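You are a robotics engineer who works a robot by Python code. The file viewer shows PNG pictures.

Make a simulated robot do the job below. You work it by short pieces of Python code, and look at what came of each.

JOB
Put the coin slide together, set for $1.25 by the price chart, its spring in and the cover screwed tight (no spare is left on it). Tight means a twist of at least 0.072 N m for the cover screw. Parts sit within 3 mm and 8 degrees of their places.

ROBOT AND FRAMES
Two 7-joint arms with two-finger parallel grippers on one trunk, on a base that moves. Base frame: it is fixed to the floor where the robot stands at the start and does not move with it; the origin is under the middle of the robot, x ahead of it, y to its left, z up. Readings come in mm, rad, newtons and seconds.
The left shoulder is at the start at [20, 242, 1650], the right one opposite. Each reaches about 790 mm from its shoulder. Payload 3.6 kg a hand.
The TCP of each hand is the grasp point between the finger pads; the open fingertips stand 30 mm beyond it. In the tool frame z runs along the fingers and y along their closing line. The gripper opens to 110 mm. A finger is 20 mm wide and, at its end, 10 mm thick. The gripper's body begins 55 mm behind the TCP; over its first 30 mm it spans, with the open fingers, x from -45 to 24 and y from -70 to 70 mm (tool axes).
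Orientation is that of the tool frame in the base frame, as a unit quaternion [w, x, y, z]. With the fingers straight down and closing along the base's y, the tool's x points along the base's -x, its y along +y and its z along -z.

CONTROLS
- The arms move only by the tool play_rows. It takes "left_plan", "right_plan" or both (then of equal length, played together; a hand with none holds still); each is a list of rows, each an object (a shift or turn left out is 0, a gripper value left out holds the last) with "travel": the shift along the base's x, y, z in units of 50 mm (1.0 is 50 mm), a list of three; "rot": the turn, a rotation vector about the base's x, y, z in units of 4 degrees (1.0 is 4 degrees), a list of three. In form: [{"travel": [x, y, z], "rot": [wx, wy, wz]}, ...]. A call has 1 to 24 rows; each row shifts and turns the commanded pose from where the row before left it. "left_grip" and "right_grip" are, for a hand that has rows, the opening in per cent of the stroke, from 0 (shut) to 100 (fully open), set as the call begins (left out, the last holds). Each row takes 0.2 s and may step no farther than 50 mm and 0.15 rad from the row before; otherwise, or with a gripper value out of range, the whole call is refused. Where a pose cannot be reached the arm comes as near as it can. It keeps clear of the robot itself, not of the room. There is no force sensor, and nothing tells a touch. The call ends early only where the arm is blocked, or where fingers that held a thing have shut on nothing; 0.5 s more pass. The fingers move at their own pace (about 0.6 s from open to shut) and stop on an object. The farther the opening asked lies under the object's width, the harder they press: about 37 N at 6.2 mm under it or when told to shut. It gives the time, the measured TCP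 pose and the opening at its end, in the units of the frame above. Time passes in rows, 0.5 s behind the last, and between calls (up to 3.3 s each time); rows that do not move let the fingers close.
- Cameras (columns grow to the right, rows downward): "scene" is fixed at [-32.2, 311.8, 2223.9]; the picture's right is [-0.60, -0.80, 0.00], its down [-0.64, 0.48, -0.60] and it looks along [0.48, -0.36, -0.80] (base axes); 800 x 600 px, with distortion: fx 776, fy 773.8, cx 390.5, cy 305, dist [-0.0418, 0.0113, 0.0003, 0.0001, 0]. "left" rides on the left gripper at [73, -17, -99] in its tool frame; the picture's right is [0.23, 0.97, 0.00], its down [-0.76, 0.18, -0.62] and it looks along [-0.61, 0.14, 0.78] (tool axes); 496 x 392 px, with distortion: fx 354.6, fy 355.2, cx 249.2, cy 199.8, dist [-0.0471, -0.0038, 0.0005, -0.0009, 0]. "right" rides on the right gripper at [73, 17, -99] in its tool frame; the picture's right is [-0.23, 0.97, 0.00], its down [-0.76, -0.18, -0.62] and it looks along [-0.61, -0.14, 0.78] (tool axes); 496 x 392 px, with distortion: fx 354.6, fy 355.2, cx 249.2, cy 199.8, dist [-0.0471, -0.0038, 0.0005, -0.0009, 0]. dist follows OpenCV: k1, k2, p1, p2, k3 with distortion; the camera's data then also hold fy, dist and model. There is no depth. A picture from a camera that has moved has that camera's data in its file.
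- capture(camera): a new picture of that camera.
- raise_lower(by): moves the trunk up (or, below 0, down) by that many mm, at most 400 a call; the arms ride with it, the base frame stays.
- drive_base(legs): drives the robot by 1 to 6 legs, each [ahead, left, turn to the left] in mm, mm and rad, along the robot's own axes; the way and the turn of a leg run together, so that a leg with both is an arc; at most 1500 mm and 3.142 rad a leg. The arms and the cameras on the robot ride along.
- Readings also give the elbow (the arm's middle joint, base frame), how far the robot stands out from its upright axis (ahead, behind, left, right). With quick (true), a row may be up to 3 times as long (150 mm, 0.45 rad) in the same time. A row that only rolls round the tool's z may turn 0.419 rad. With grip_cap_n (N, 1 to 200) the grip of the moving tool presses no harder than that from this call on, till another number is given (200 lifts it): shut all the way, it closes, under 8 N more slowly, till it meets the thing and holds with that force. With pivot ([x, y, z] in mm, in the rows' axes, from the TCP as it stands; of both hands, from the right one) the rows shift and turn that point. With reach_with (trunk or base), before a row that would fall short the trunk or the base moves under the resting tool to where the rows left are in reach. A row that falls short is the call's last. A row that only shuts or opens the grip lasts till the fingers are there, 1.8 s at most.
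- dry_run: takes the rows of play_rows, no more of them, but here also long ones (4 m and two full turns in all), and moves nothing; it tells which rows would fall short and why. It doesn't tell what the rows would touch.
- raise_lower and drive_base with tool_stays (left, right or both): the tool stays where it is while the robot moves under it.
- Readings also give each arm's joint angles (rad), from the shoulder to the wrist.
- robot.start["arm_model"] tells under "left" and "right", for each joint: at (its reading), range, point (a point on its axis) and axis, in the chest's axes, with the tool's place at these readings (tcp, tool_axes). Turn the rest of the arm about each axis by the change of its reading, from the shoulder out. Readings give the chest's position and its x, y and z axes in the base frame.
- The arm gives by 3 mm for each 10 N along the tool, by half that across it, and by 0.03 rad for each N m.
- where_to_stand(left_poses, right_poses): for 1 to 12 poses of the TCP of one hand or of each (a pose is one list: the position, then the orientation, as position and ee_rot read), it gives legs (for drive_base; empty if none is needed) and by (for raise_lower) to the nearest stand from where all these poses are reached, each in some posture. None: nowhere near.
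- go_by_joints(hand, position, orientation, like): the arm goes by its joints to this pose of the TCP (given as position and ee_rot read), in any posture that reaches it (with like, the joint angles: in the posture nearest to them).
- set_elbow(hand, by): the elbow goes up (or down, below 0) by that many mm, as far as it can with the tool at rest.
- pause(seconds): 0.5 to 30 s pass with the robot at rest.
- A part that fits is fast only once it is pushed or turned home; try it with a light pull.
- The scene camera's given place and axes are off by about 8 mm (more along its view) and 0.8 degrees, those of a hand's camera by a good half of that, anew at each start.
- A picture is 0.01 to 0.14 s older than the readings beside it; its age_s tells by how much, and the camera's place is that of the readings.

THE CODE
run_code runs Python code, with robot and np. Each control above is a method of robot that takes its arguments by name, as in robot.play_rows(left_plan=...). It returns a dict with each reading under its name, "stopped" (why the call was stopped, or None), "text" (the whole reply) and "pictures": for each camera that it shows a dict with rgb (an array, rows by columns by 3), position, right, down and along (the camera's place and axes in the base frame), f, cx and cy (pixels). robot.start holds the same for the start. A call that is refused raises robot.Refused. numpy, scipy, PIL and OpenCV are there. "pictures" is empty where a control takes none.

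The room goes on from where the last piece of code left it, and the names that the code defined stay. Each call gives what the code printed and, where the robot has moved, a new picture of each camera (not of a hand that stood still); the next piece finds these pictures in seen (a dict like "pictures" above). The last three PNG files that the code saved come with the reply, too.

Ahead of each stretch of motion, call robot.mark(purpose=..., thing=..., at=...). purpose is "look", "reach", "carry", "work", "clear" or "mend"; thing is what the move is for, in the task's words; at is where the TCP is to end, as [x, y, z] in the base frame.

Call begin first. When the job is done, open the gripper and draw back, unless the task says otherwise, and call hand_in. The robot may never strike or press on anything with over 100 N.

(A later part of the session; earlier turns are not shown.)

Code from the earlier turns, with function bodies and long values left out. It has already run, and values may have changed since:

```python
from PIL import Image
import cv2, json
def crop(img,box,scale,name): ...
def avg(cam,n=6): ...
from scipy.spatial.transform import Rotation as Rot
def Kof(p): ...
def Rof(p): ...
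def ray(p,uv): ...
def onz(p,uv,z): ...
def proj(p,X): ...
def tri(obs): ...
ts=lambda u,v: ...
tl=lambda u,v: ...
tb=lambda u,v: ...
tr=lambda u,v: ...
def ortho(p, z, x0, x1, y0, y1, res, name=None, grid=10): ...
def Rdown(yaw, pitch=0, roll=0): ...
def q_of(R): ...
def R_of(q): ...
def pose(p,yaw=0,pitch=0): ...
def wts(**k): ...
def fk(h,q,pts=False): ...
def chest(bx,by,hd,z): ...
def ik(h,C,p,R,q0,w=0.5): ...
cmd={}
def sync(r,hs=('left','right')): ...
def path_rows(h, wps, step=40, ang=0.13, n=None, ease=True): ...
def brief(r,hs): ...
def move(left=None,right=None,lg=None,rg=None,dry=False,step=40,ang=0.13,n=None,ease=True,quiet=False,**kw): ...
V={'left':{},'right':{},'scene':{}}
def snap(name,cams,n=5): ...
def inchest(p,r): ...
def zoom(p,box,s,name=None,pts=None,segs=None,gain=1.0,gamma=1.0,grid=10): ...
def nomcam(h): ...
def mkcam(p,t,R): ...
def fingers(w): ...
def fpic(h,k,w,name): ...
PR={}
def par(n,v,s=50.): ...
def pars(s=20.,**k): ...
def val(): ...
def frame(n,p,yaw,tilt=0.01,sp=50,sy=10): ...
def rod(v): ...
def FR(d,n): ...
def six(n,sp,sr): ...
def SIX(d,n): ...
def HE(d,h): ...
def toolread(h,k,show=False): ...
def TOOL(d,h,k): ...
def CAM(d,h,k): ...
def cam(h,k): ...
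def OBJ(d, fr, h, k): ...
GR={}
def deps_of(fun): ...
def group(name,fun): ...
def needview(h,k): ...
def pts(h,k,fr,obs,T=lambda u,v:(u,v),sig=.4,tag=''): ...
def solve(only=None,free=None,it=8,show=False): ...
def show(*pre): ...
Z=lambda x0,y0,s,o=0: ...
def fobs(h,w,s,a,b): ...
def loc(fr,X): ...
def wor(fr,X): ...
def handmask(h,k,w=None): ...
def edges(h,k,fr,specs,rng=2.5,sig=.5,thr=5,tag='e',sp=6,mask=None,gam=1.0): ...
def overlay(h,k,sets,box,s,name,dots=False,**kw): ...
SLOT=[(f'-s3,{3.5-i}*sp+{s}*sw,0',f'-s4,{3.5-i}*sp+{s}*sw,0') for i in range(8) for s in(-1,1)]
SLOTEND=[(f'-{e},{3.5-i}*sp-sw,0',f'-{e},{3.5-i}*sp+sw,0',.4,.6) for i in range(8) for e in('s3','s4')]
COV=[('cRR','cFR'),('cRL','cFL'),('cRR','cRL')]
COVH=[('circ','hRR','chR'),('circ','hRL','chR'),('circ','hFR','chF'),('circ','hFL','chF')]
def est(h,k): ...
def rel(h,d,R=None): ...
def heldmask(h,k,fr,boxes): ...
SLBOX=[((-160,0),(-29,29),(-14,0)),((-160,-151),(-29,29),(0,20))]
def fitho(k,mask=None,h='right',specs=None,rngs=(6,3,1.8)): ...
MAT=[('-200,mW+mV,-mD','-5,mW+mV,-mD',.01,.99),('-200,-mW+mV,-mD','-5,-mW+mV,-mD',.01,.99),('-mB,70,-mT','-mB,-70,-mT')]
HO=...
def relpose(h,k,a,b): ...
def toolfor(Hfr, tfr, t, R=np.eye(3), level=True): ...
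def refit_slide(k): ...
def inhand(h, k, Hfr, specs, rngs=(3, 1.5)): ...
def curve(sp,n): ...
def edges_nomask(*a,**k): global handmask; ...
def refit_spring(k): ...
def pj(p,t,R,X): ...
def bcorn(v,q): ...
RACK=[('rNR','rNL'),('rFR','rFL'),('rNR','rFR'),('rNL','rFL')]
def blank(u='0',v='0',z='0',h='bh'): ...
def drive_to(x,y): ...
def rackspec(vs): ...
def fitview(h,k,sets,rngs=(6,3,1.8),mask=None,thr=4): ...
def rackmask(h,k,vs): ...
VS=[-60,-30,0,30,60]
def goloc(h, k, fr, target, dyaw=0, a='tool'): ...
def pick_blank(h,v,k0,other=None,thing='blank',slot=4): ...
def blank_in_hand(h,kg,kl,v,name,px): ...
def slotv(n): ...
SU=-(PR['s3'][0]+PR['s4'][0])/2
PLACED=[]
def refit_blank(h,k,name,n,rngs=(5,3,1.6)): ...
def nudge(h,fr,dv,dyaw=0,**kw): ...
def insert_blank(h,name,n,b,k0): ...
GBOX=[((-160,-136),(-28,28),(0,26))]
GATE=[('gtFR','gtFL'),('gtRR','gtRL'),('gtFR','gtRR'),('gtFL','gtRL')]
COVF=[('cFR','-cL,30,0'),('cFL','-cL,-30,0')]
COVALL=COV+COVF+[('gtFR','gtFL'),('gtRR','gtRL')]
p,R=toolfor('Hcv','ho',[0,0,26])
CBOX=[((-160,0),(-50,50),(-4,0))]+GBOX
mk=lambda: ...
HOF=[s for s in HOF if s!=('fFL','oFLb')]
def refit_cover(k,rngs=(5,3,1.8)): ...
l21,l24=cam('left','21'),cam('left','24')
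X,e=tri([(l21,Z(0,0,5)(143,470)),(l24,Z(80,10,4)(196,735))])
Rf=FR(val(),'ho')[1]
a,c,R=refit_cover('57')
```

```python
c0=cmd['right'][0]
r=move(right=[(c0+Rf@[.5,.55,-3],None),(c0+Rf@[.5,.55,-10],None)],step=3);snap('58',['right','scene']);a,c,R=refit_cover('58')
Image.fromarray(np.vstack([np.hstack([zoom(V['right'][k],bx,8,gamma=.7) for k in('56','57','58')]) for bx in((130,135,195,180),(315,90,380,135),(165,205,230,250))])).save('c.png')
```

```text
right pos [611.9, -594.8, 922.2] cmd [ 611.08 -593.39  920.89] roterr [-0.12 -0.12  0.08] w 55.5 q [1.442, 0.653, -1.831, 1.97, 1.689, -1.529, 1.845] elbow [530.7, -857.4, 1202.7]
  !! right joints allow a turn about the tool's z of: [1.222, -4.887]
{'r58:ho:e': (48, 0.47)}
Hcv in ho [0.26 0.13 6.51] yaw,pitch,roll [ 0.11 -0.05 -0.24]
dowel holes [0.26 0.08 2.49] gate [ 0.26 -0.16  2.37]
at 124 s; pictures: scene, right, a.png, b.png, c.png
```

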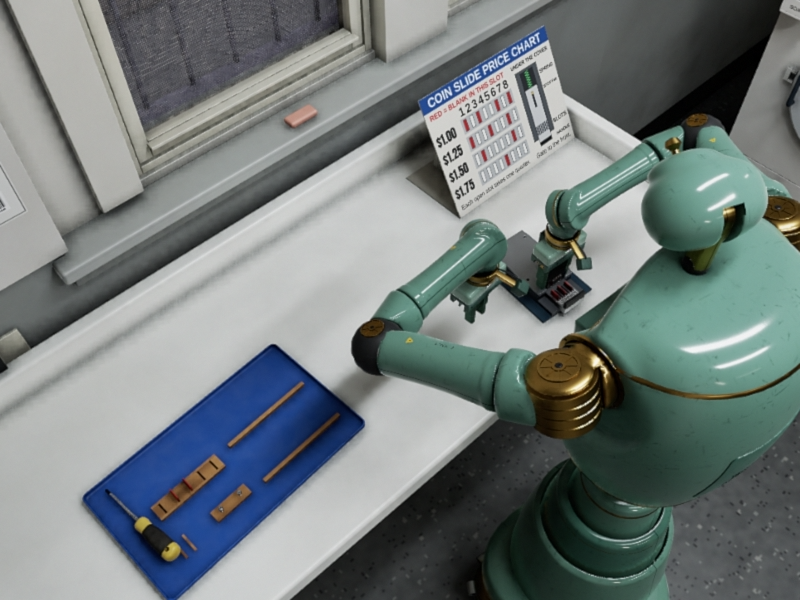

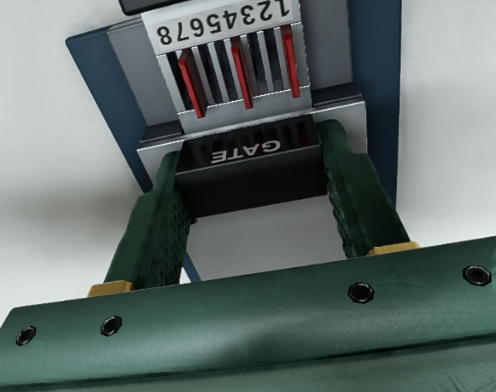

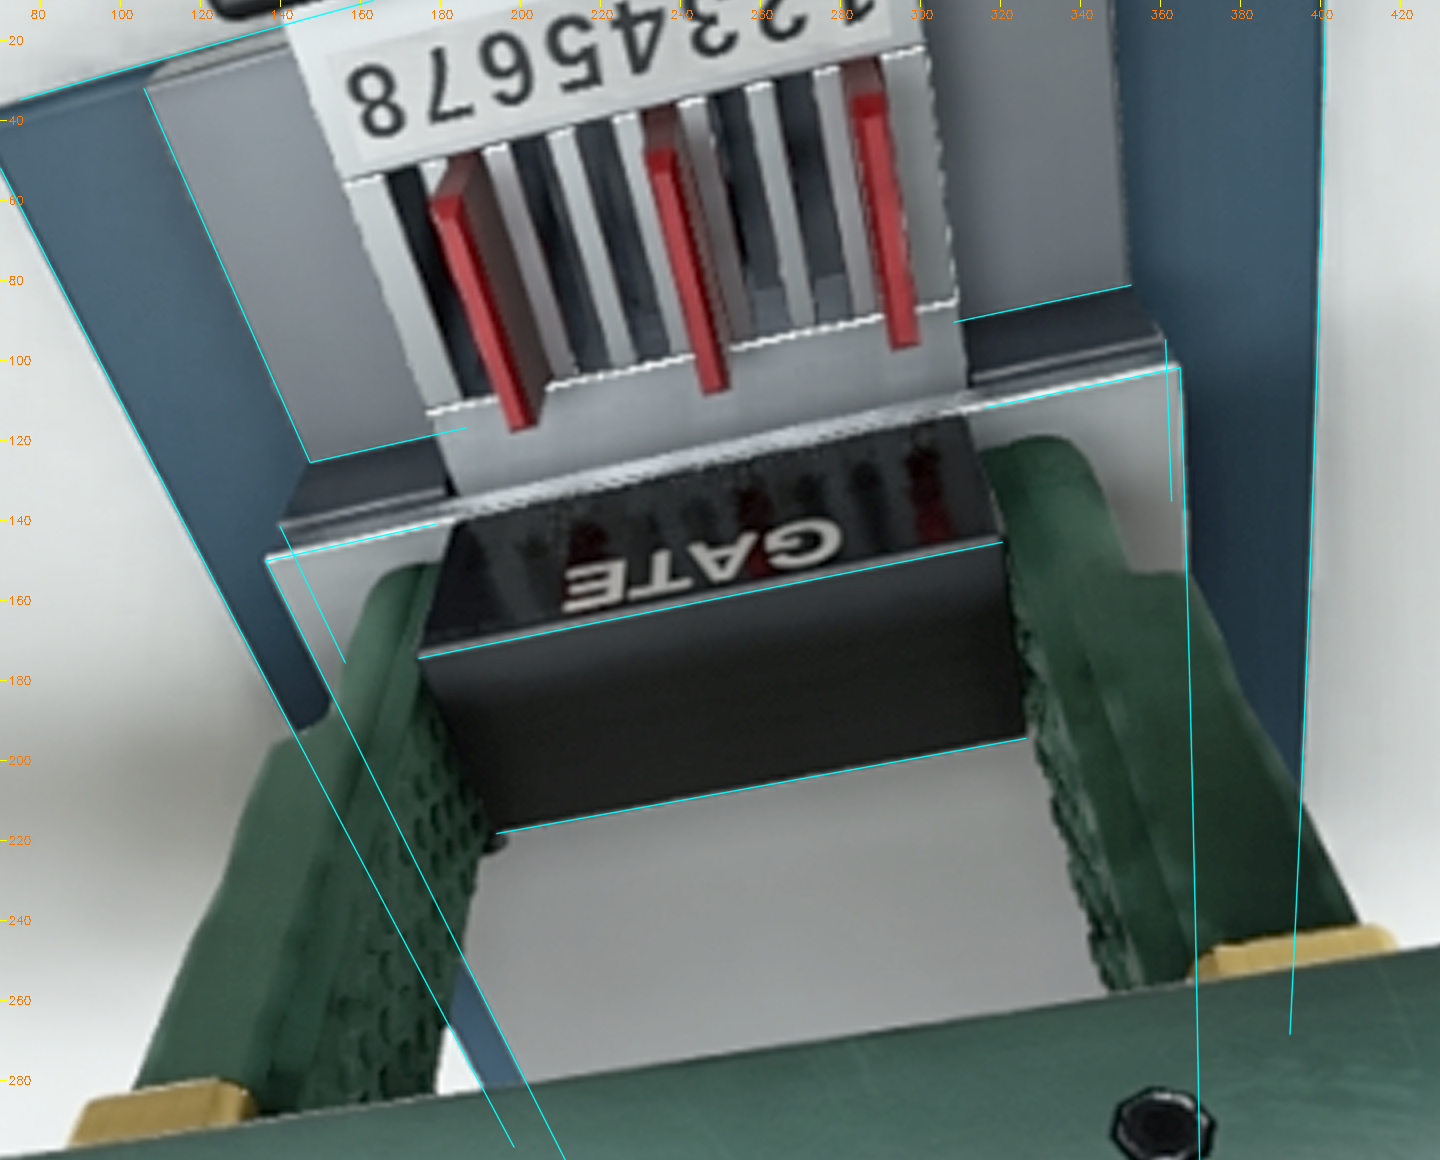

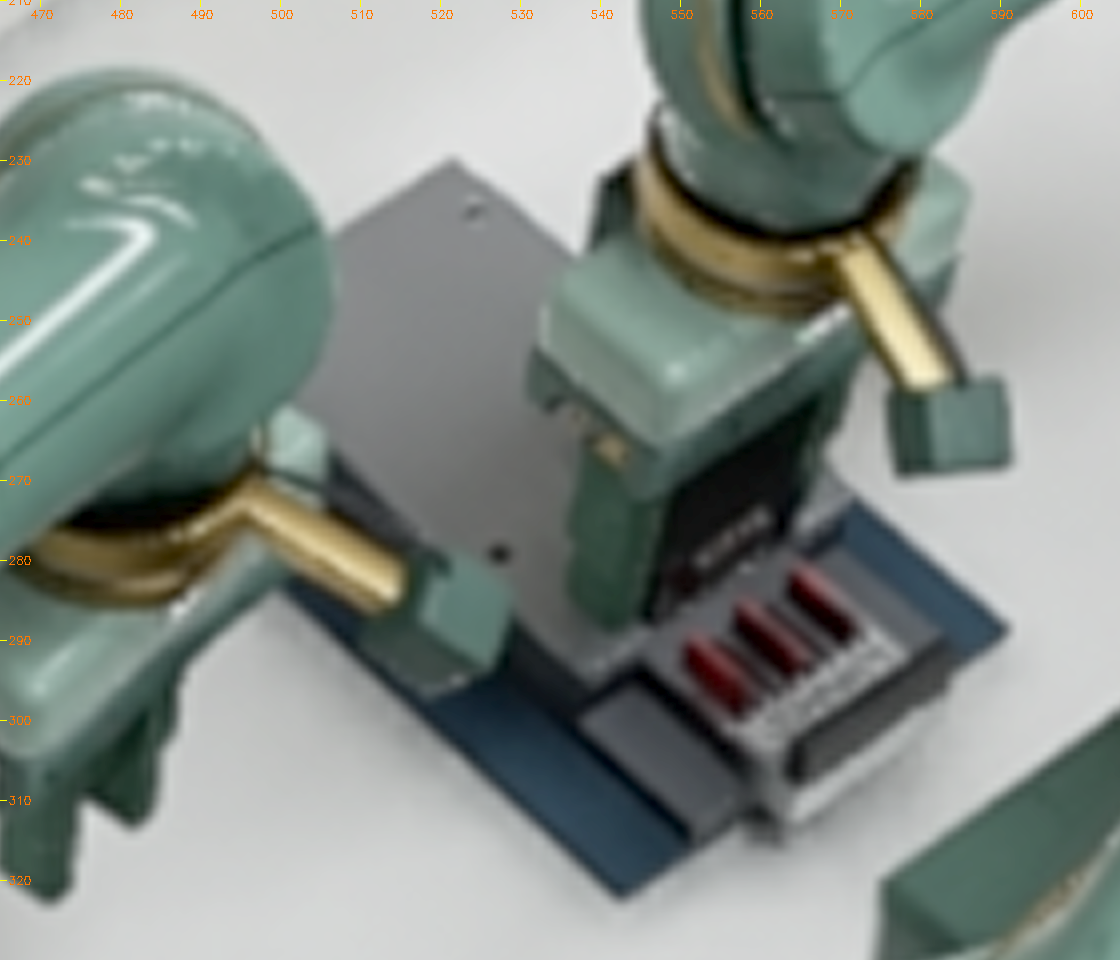

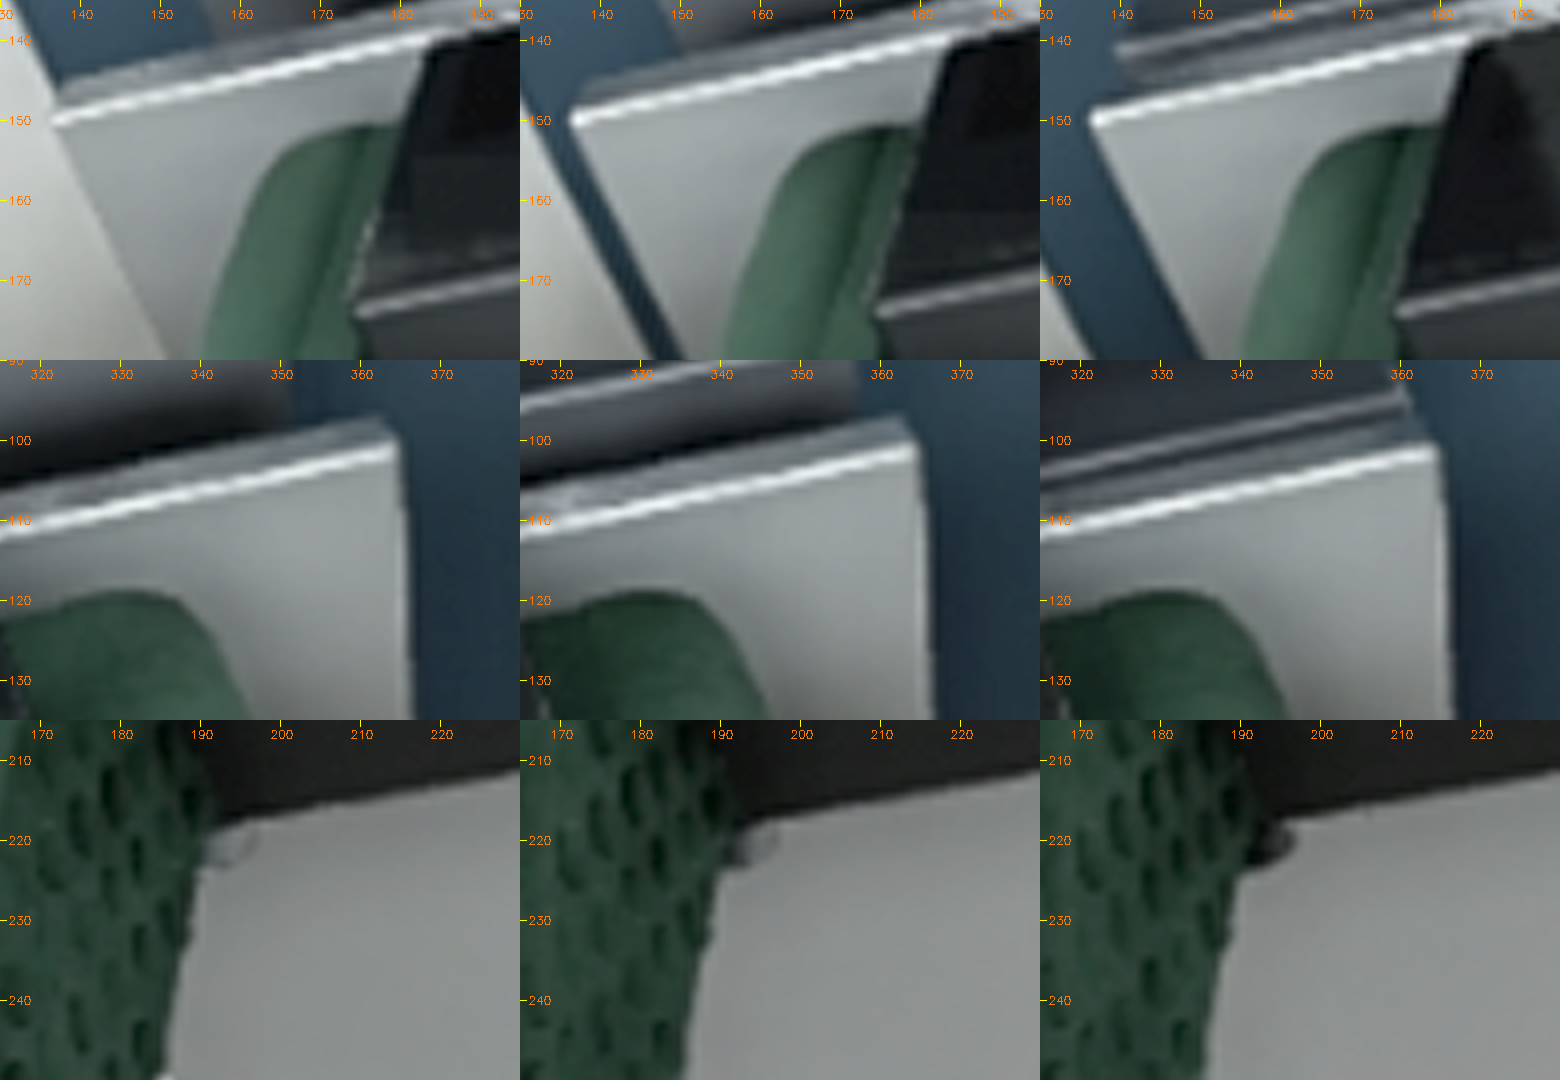

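```python
nudge('right','ho',[-.15,.1,-3.0],step=2);snap('59',['right','scene']);a,c,R=refit_cover('59')
assert c[2]<.8
robot.mark(purpose='clear',thing='cover',at=[611,-594,985])
r=move(right=rel('right',[0,0,0]),rg=72,quiet=True)
r=move(right=rel('right',[0,0,65]),step=22,quiet=True);snap('60',['right','scene'])
frame('cv2',wor('ho',[0,0,4]),PR['ho_yaw'][0])
group('cv2z',lambda d:np.array([(d['cv2_z']-d['ho_z']-d['cT'])/.05]))
fitview('right','60',[('ho',MAT+[('oFLb','iFLb',.1,.7),('oFRb','iFRb',.1,.7)])],mask=lambda:heldmask('right','60','sl2',SLBOX),thr=2)
for rg in(3,1.8): edges('right','60','cv2',COV+COVH[2:]+GATE,rg);solve(only=lambda g:g.startswith(('r60:','cv2z')),free=lambda n:n.startswith(('cv2','vr60_')))
relpose('right','60','cv2','ho')
zoom(V['right']['60'],(90,0,410,290),4.5,'a.png',gamma=.7,grid=20);
```

```text
right pos [610.9, -593.7, 918.5] cmd [ 610.94 -593.28  917.89] roterr [-0.   -0.12 -0.03] w 55.5 q [1.436, 0.651, -1.831, 1.967, 1.682, -1.525, 1.845] elbow [528.4, -857.0, 1199.0]
  !! right joints allow a turn about the tool's z of: [1.047, -4.887]
{'r59:ho:e': (49, 0.41)}
Hcv in ho [-0.09  0.16  4.08] yaw,pitch,roll [-0.03 -0.04 -0.15]
dowel holes [-0.09  0.16  0.07] gate [-0.09  0.24 -0.02]
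{'r60:ho:e': (41, 0.15)}
cv2 in ho [-0.24  0.47  4.03] yaw,pitch,roll [-0.02  0.01  0.  ]
at 127 s; pictures: scene, right, b.png, a.png
```

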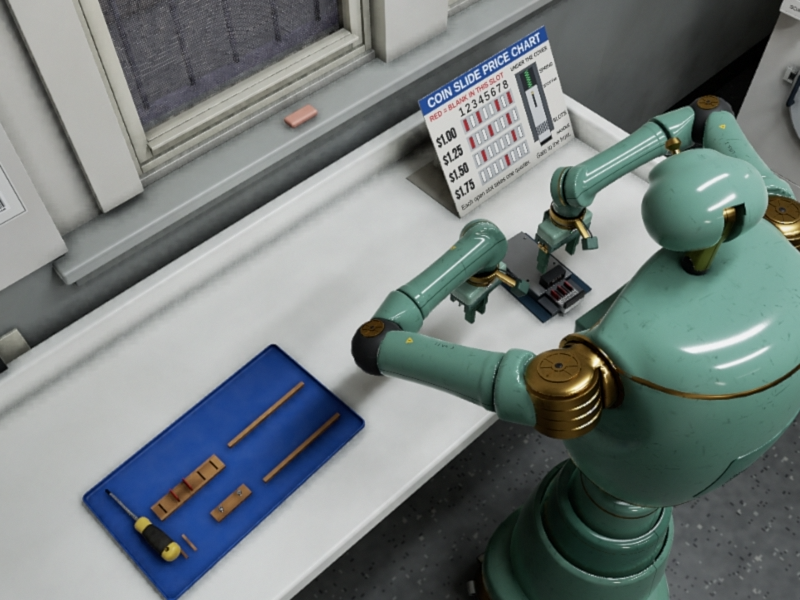

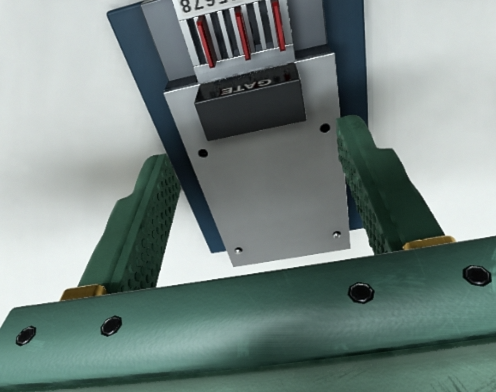

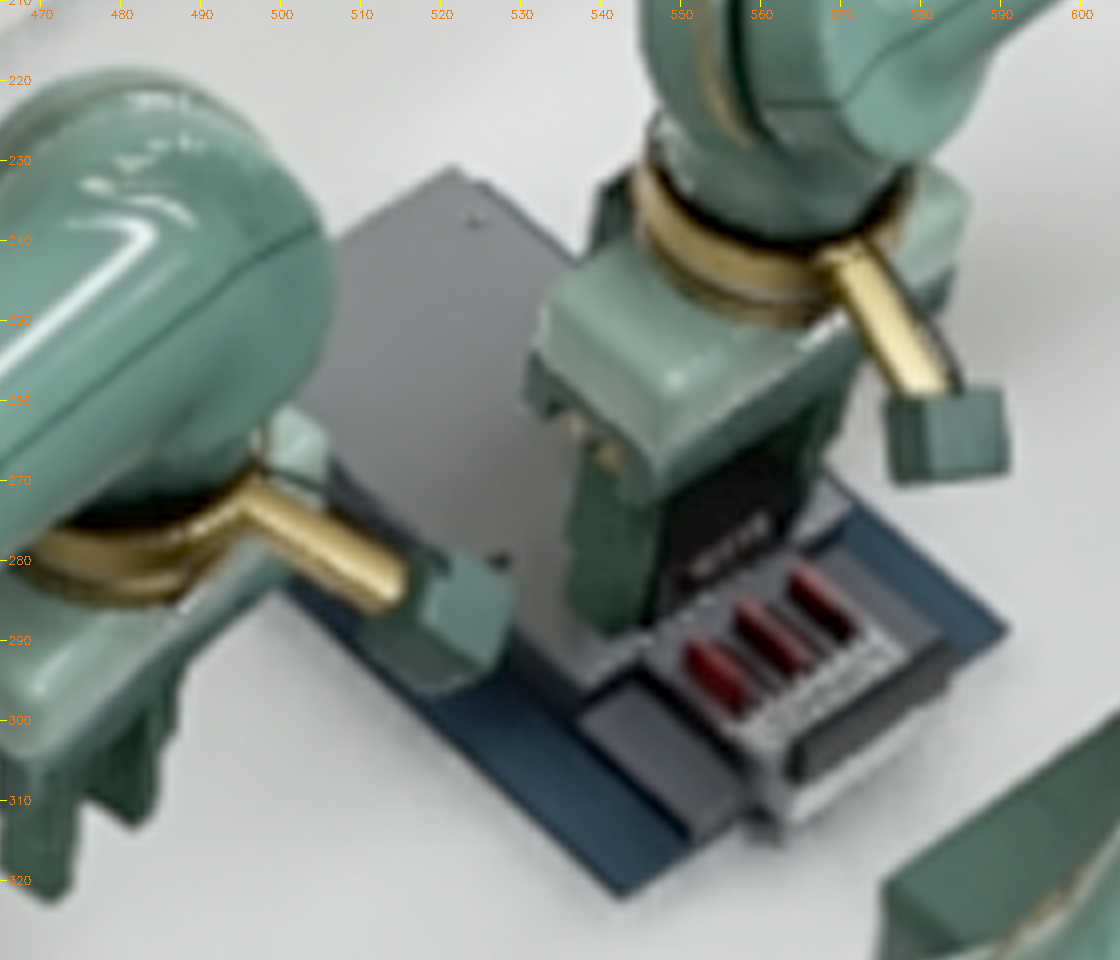

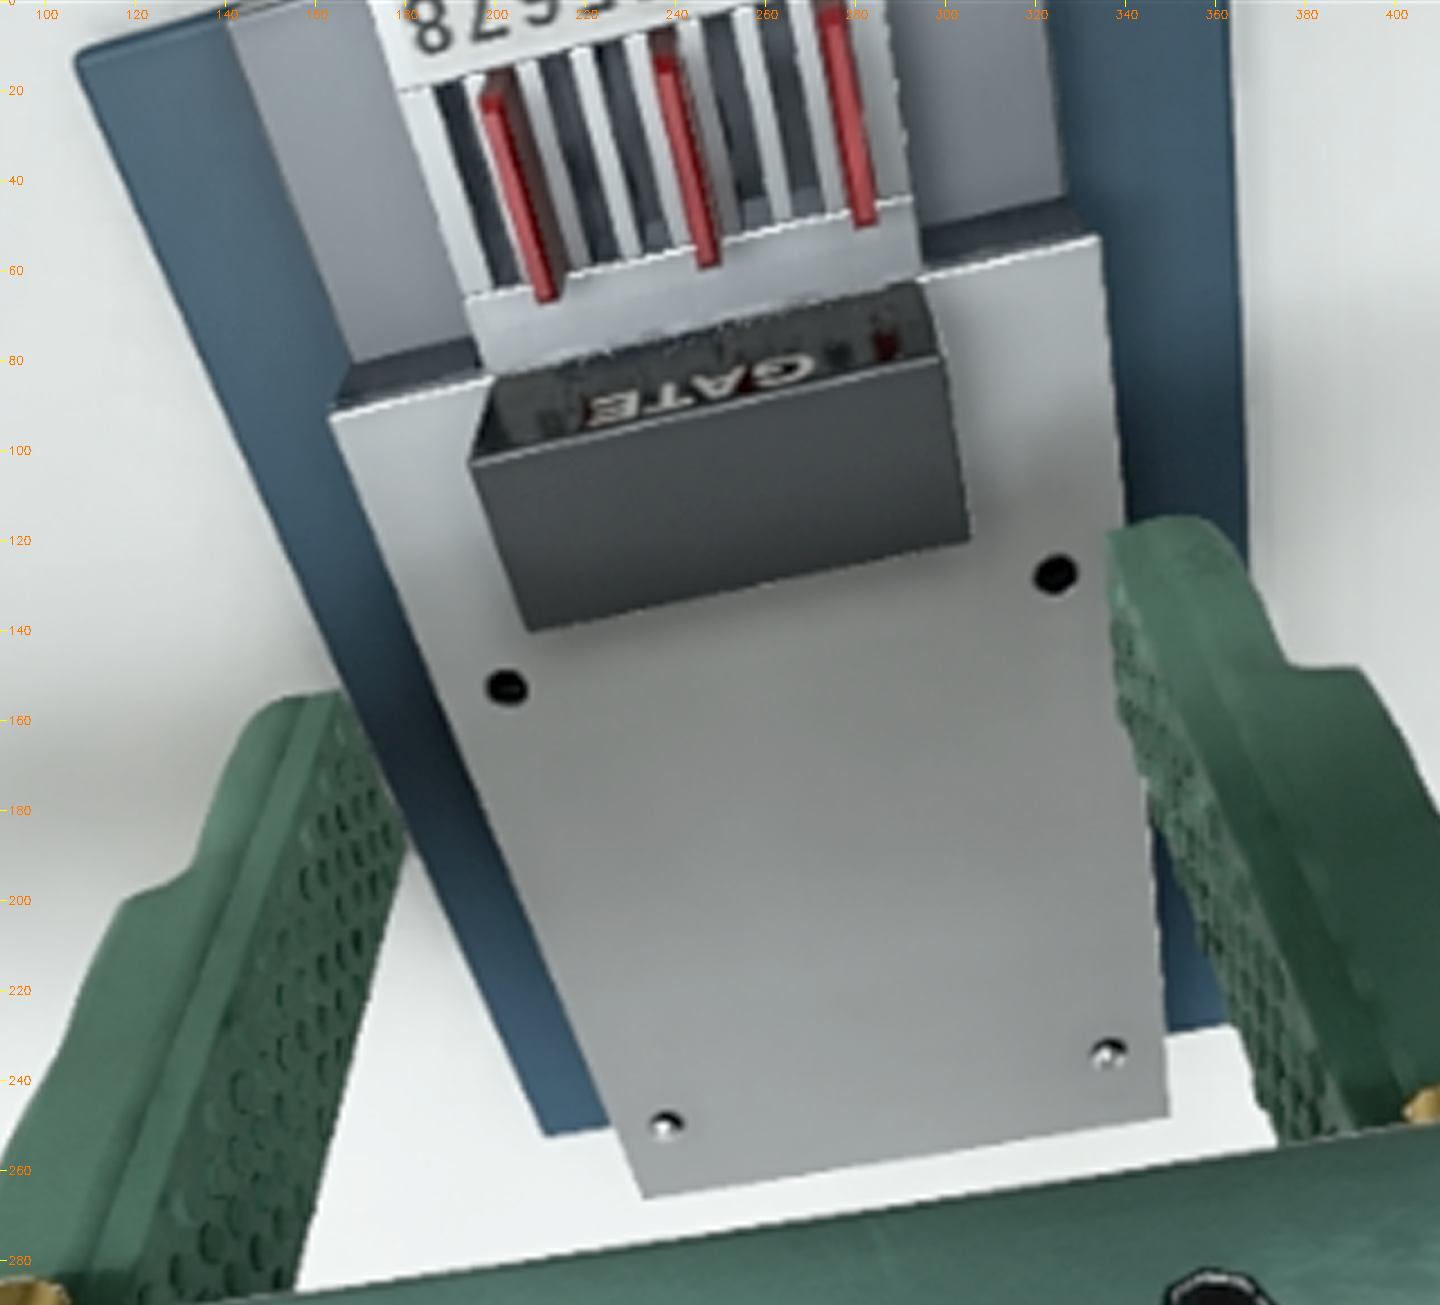

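```python
S1=np.array([619.3,196,870]);S2=np.array([613,239.7,870])
ims=[]
for h,k,X in[('left','5',S1),('left','5',S2),('left','6',S1),('left','4',S1),('left','2',S1),('left','2',S2),('right','7',S1),('right','10',S1)]:
    c=cam(h,k);u,v=proj(c,X-[0,0,4])[0].astype(int);ims.append(zoom(c,(u-16,v-16,u+16,v+16),12,gamma=.8));print(h,k,u-16,v-16)
Image.fromarray(np.vstack([np.hstack(ims[:4]),np.hstack(ims[4:])])).save('a.png')
Image.fromarray(np.hstack([ortho(cam(h,k),866,570,800,320,410,.22,None,10) for h,k in(('left','2'),('left','3'),('scene','0'),('left','11'))])).save('b.png')
print(loc('blk',S1),loc('blk',S2))
```

```text
left 5 26 107
left 5 -6 37
left 6 -6 137
left 4 95 -8
left 2 199 87
left 2 249 91
right 7 -4 248
right 10 22 212
[ -0.77 -22.4   10.86] [-0.49 21.75 10.86]
at 127 s; pictures: a.png, b.png
```

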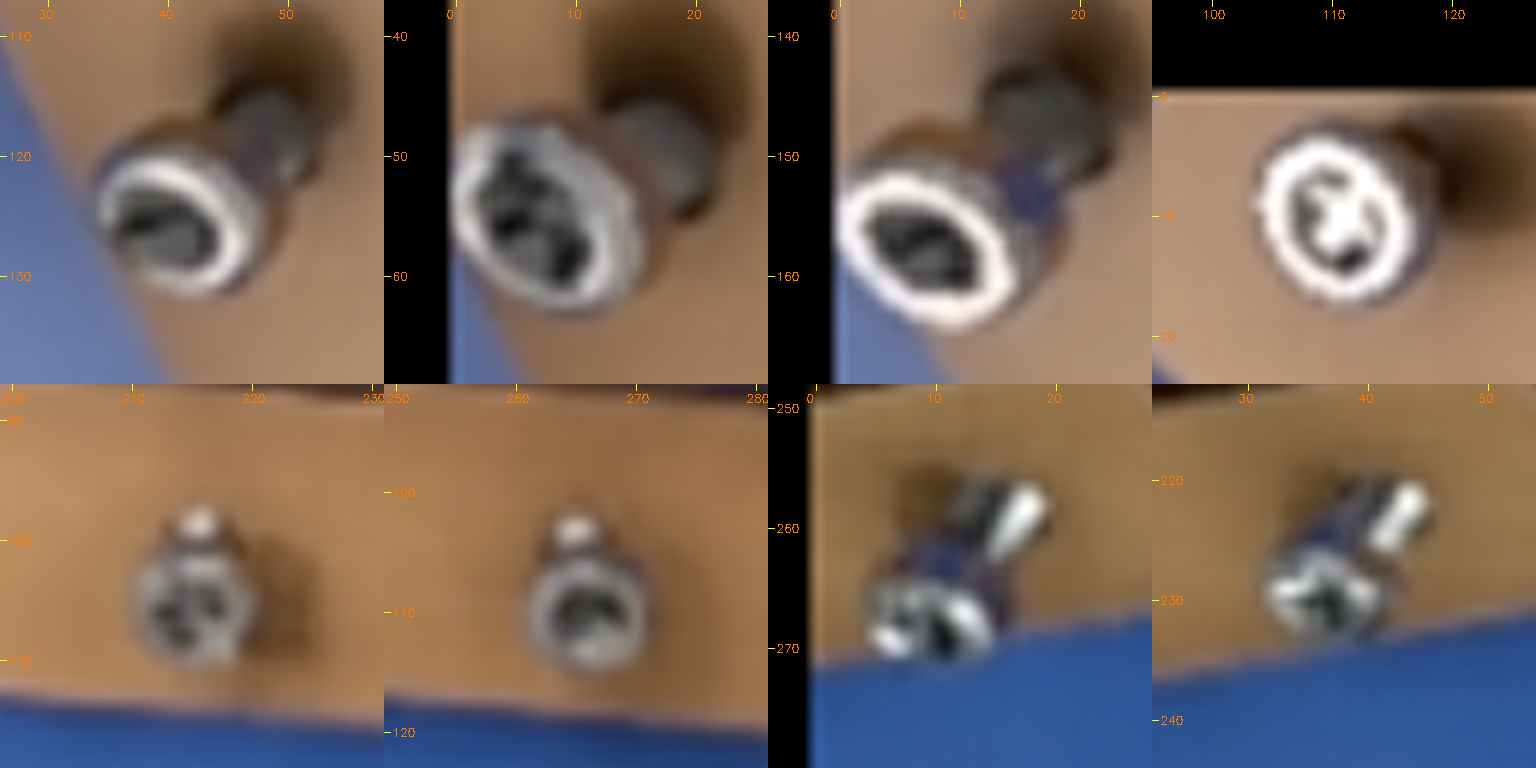

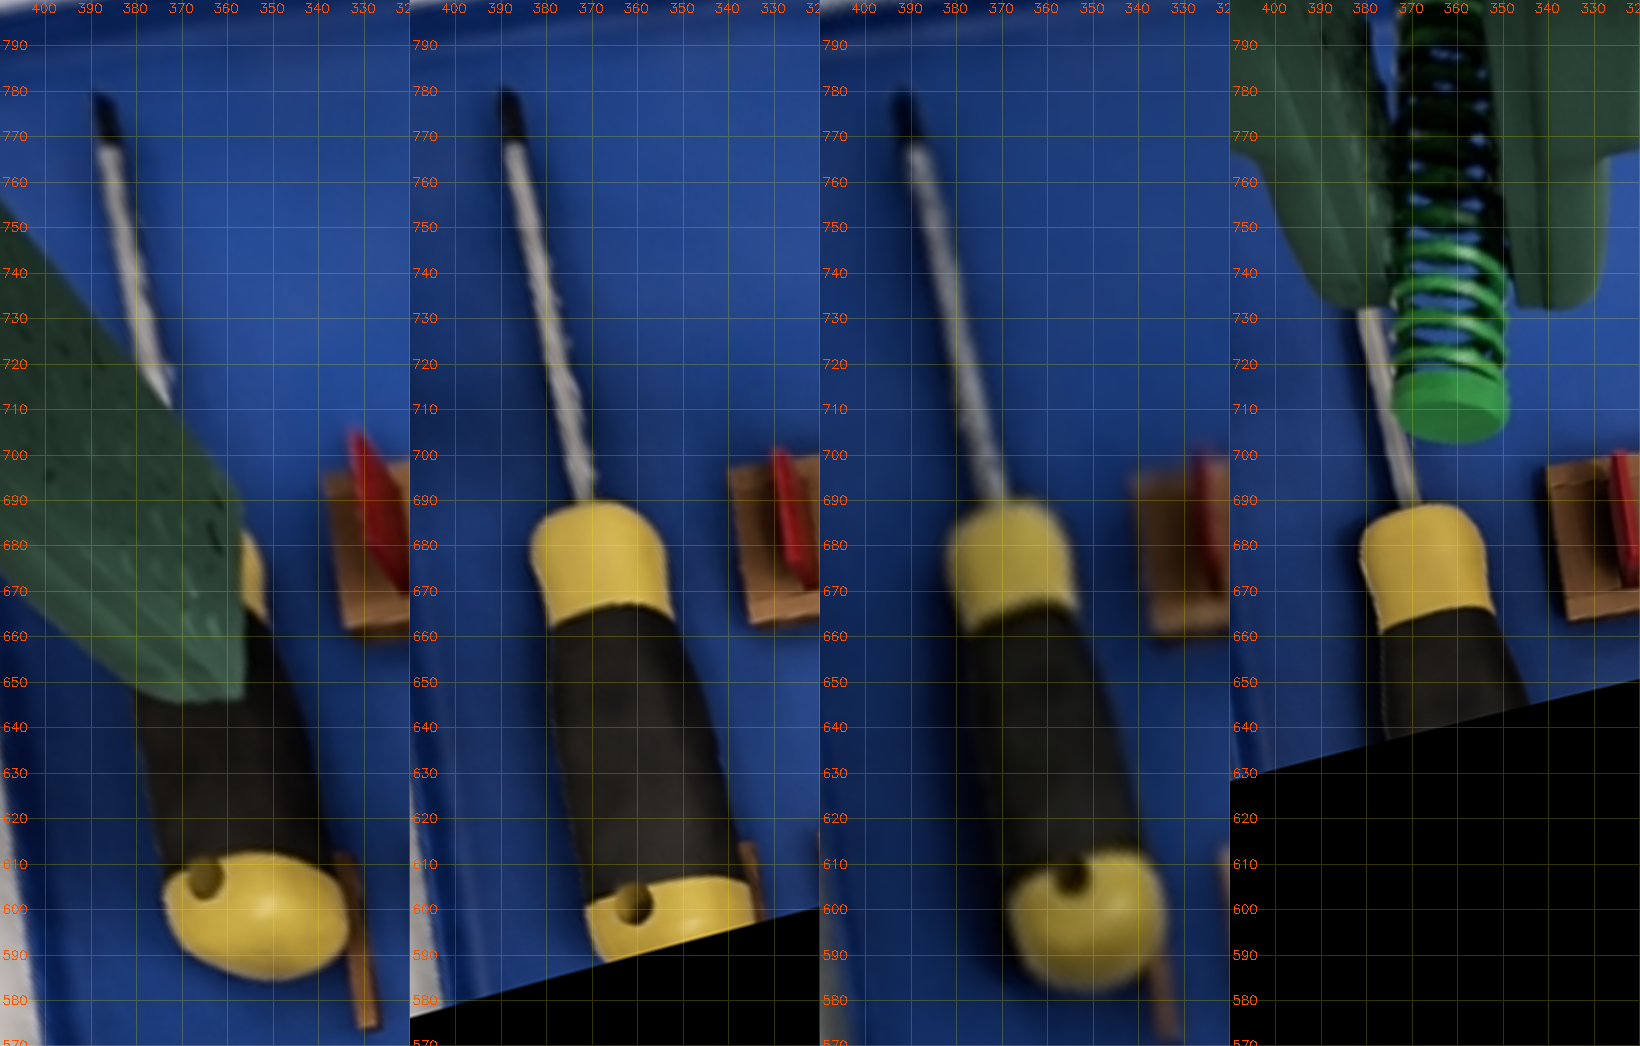

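```python
gs2=wor('blk',[-.3,22,36]);robot.mark(purpose='reach',thing='cover screws',at=gs2.tolist())
r=drive_to(220,160)
r=move(left=[(gs2+[0,0,20],Rdown(8.54))],step=22);snap('61',['left'])
BLK=[('bNR','bNL'),('bFR','bFL'),('bNR','bFR'),('bNL','bFL')]
def blkmask(h,k,vs=(-22,22)): return lambda:heldmask(h,k,'blk',[((-5,5),(v-5,v+5),(0,12)) for v in vs])
fitview('left','61',[('blk',BLK),('rack',RACK)],mask=lambda:blkmask('left','61')()|rackmask('left','61',VS)(),rngs=(7,3.5,1.8));relpose('left','61','tool','blk')
overlay('left','61',[('blk',BLK),('rack',RACK)],(80,40,380,260),5,'a.png',gamma=.7);zoom(V['left']['61'],(222,110,268,160),18,'b.png',gamma=.8,grid=5);
```

```text
left pos [612.9, 235.6, 974.6] cmd [612.9 235.6 974.6] roterr [0. 0. 0.] w 21.1 q [1.318, 0.482, -1.508, 1.93, 1.887, -1.939, 2.217] elbow [550.8, 516.3, 1172.2]
right pos [609.0, 13.0, 983.1] cmd [609.   13.  983.1] roterr [0. 0. 0.] w 72.3 q [1.587, 0.679, -1.803, 2.056, 1.864, -1.614, 1.895] elbow [530.2, -258.7, 1238.4]
[222.3, 158.9, -0.004]
left pos [613.0, 240.6, 916.4] cmd [613.15 239.98 915.14] roterr [ 0.33  0.25 -0.16] w 21.1 q [1.183, 0.476, -1.527, 1.852, 1.705, -1.847, 2.11] elbow [534.6, 515.6, 1131.2]
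  !! left joints allow a turn about the tool's z of: [5.061, -0.873]
{'l61:blk:e': (40, 0.36), 'l61:rack:e': (18, 0.34)}
tool in blk [-0.26 22.61 56.9 ] yaw,pitch,roll [-0.17  0.38  0.2 ]
at 132 s; pictures: scene, right, left, a.png, b.png
```

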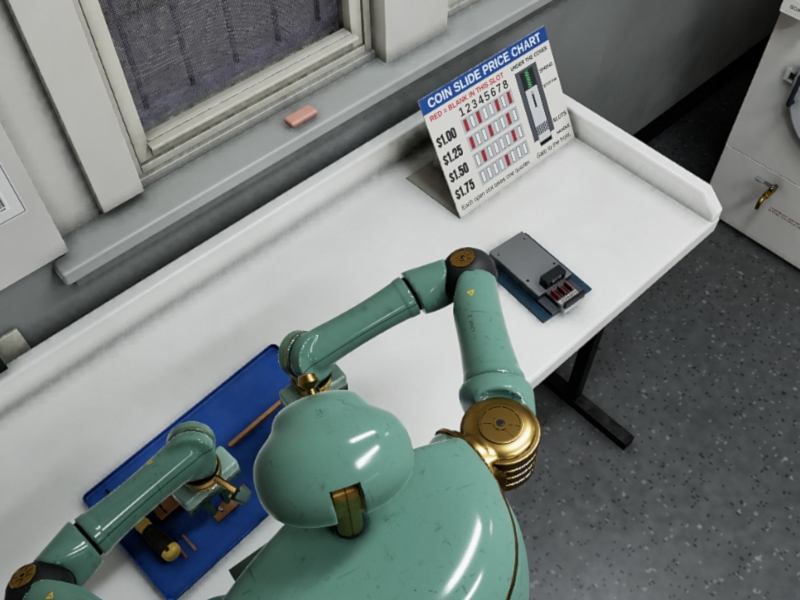

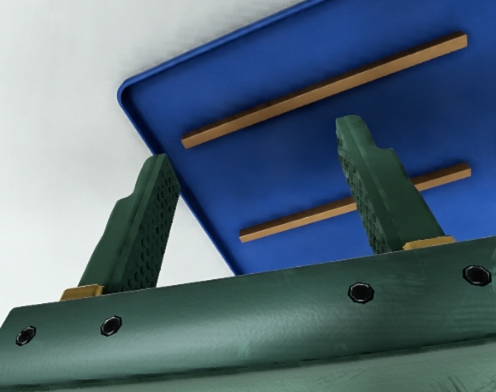

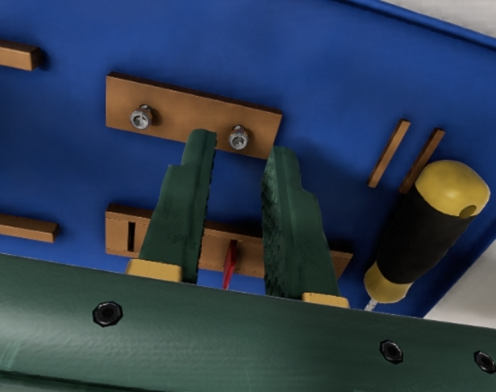

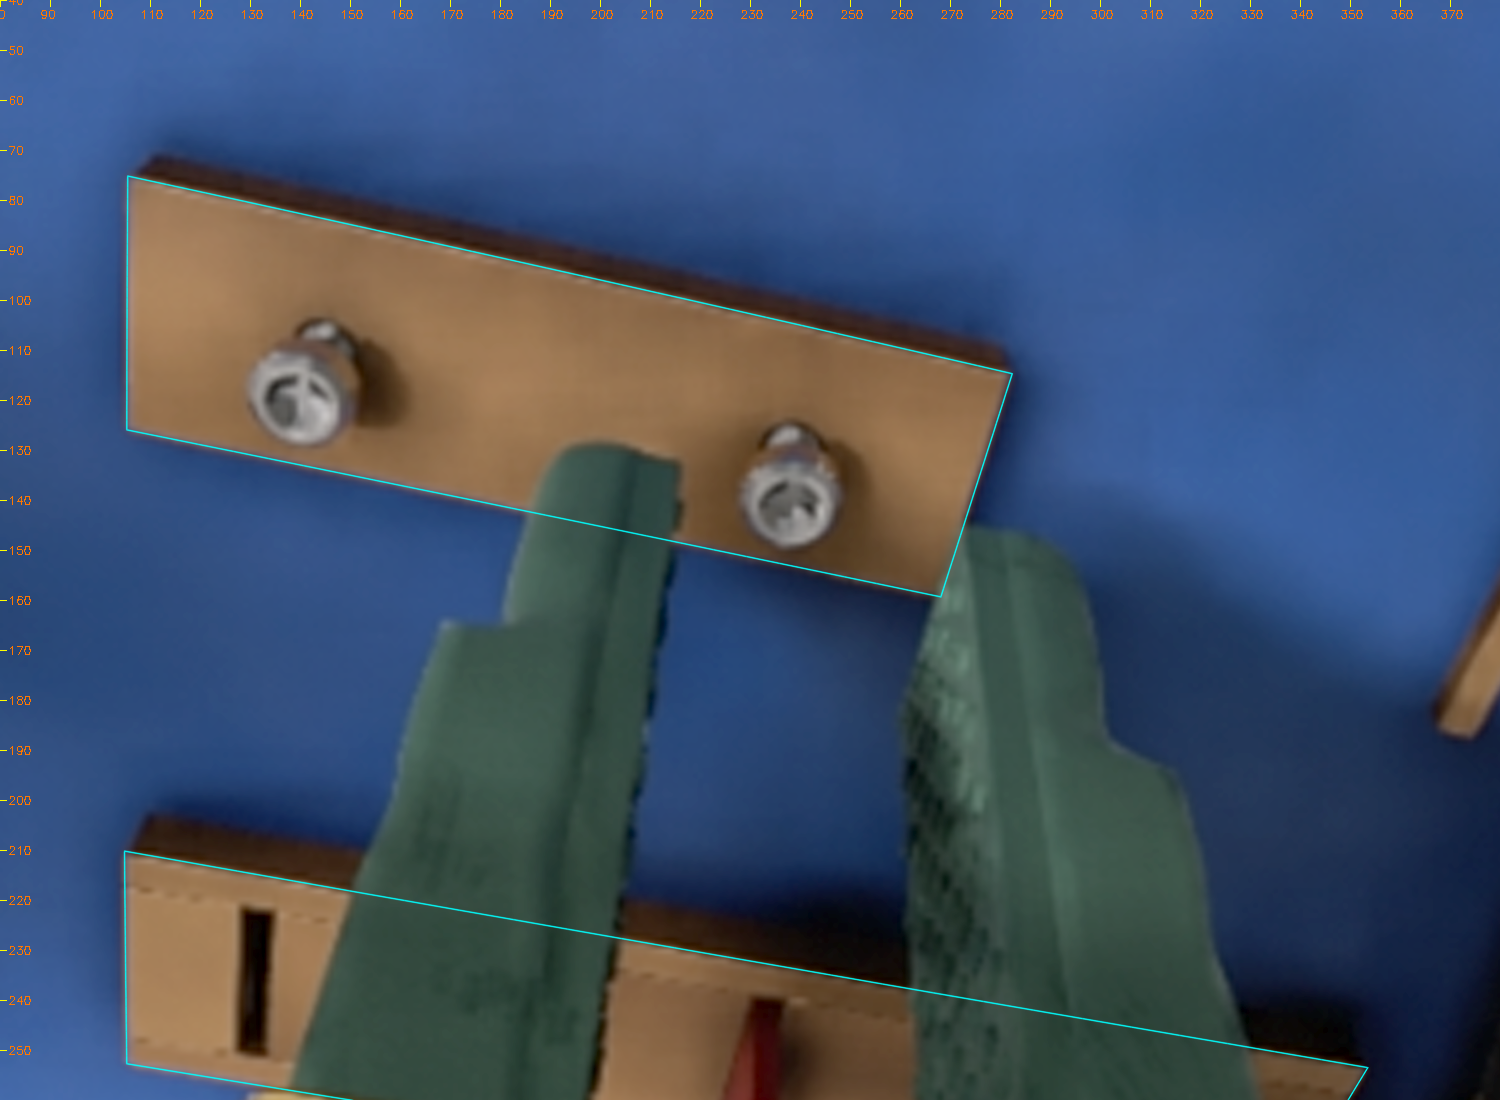

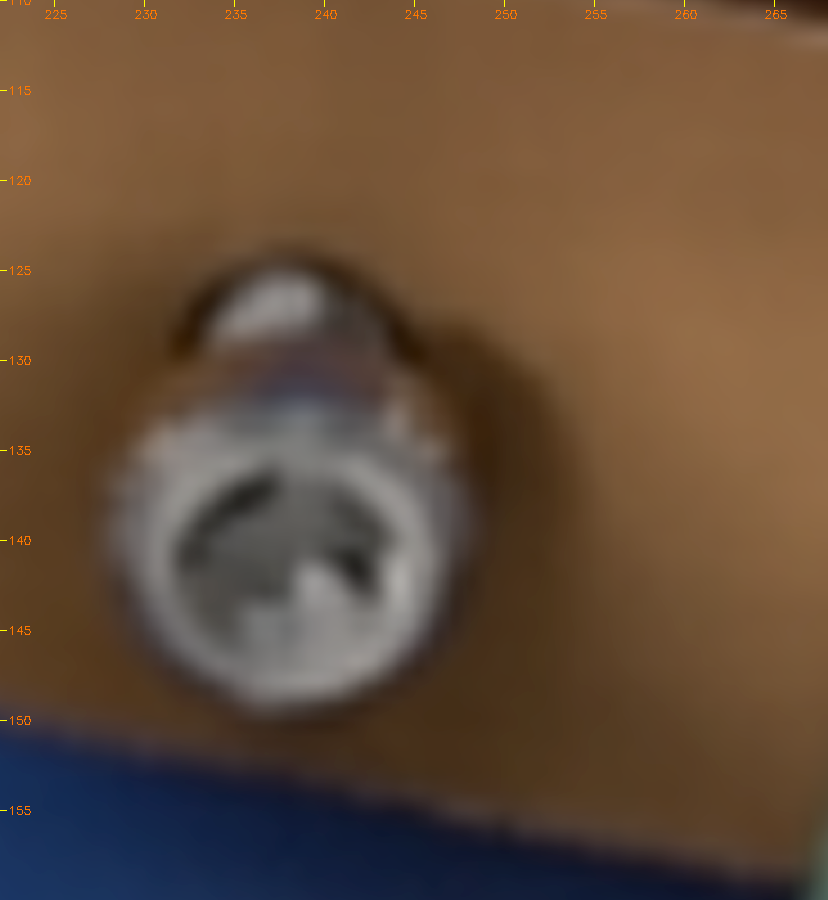

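```python
pars(.4,a1=0,b1=-22,a2=0,b2=22);par('scz',11,2)
A1,A2='a1,b1,scz','a2,b2,scz'
pts('left','61','blk',{A1:(139.6,120.3),A2:(237.9,141.3)},tag='s');pts('left','5','blk',{A1:(39.75,126.0),A2:(6.25,55.0)},tag='s');pts('left','6','blk',{A1:(6.8,158.0)},tag='s');pts('left','4','blk',{A1:(110.25,10.25)},tag='s')
for k in '56': edges('left',k,'blk',[('bNR','bNL'),('bNR','bFR'),('bFR','bFL')],1.8,mask=blkmask('left',k)())
solve();show('a1','b1','a2','b2','scz','blk','bk','heleft')
d=val();SZ=d['scz']+30-5.3
r=move(left=[goloc('left','61','blk',[d['a2'],d['b2'],SZ])],step=8);snap('62',['left'])
fitview('left','62',[('blk',BLK),('rack',RACK)],mask=lambda:blkmask('left','62')()|rackmask('left','62',VS)(),rngs=(5,3,1.8));t,_=relpose('left','62','tool','blk')
zoom(V['left']['62'],(195,110,295,210),9,'a.png',gamma=.7);
```

```text
a1=-0.13±0.12
b1=-22.03±0.13
a2=0.02±0.16
b2=22.09±0.15
scz=11.20±0.18
blk_x=616.46±0.19  blk_y=218.20±0.19  blk_z=859.44±0.40  blk_yaw=8.65±0.11
bkL=39.93±0.09  bkW=12.40±0.05
heleft_x=3.37±0.19  heleft_rx=0.02±0.04  heleft_y=2.14±0.15  heleft_ry=0.48±0.04  heleft_z=2.70±0.37  heleft_rz=-0.74±0.05
tool in blk [-0.24 22.65 56.77] yaw,pitch,roll [-0.21  0.31  0.22]
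left pos [613.6, 239.8, 894.8] cmd [613.49 239.47 894.27] roterr [ 0.22  0.13 -0.16] w 21.1 q [1.138, 0.468, -1.532, 1.81, 1.642, -1.806, 2.068] elbow [527.8, 514.5, 1119.8]
  !! left joints allow a turn about the tool's z of: [5.061, -0.873]
{'l62:blk:e': (38, 0.22), 'l62:rack:e': (12, 0.25)}
tool in blk [ 0.52 22.25 35.2 ] yaw,pitch,roll [-0.22  0.25  0.16]
at 133 s; pictures: scene, left, a.png
```

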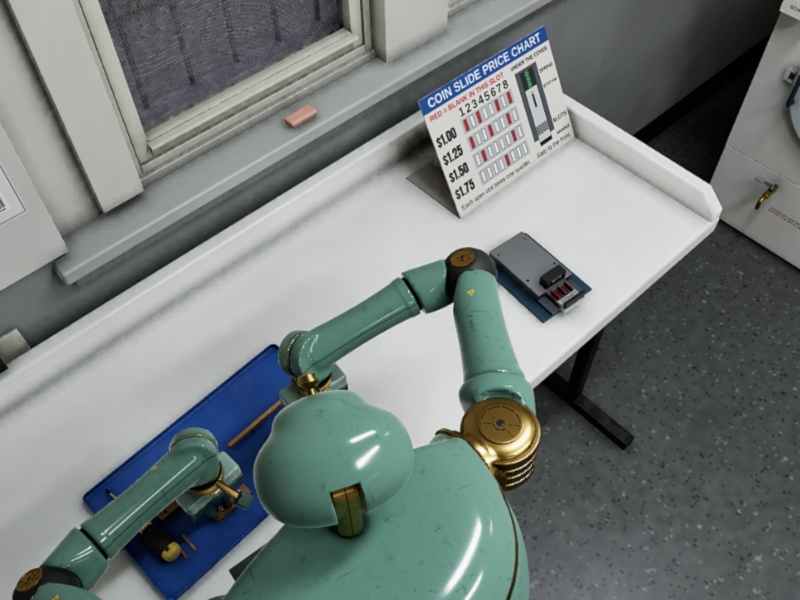

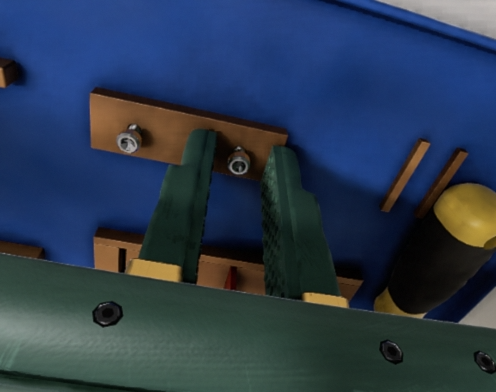

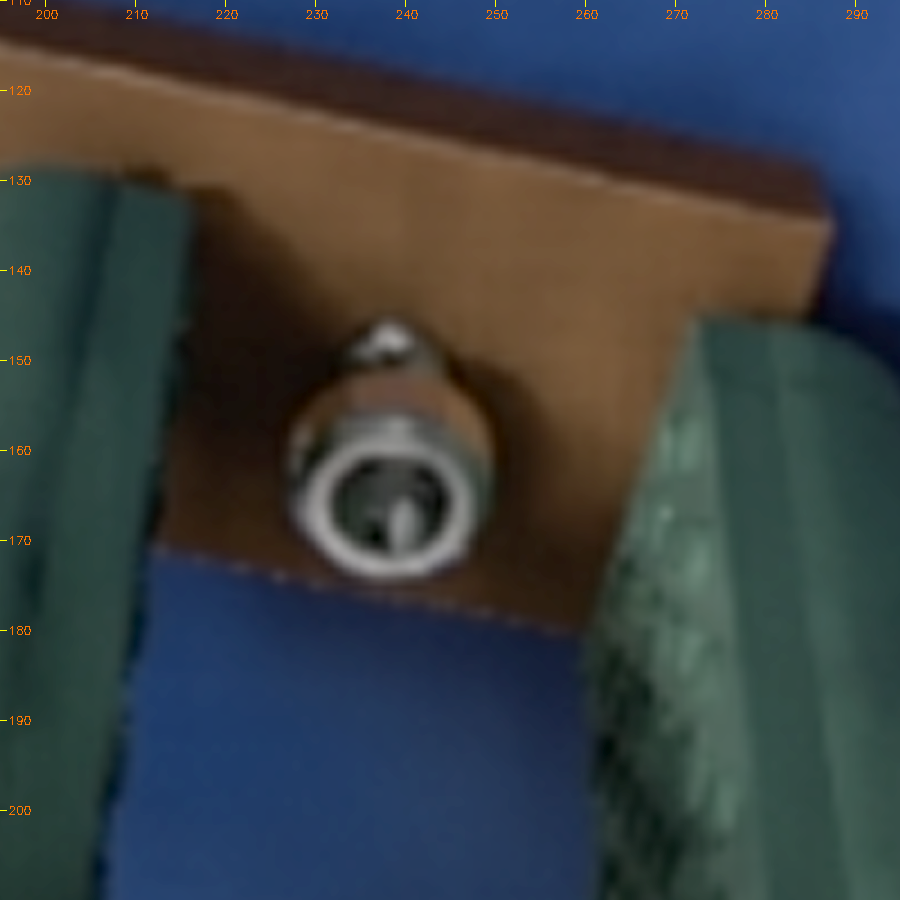

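```python
r=move(left=rel('left',[0,0,0]),lg=0,grip_cap_n=20);snap('63',['left'])
robot.mark(purpose='carry',thing='left cover screw',at=wor('ho',[-115,40,42]).tolist())
r=move(left=rel('left',[0,0,30]),step=10);snap('64',['left'])
Image.fromarray(np.hstack([zoom(V['left'][k],(215,125,263,195),11,gamma=.7) for k in('62','63','64')])).save('a.png')
```

```text
left pos [613.9, 239.5, 895.1] cmd [613.49 239.47 894.27] roterr [ 0.21  0.25 -0.16] w 8.3 q [1.14, 0.466, -1.531, 1.808, 1.644, -1.806, 2.066] elbow [529.7, 510.3, 1119.6]
  !! left joints allow a turn about the tool's z of: [5.061, -0.873]
left pos [613.4, 240.2, 923.8] cmd [613.49 239.47 924.27] roterr [ 0.22  0.13 -0.16] w 8.2 q [1.206, 0.478, -1.529, 1.862, 1.73, -1.854, 2.122] elbow [534.6, 517.4, 1139.6]
  !! left joints allow a turn about the tool's z of: [5.236, -0.873]
at 135 s; pictures: scene, left, a.png
```

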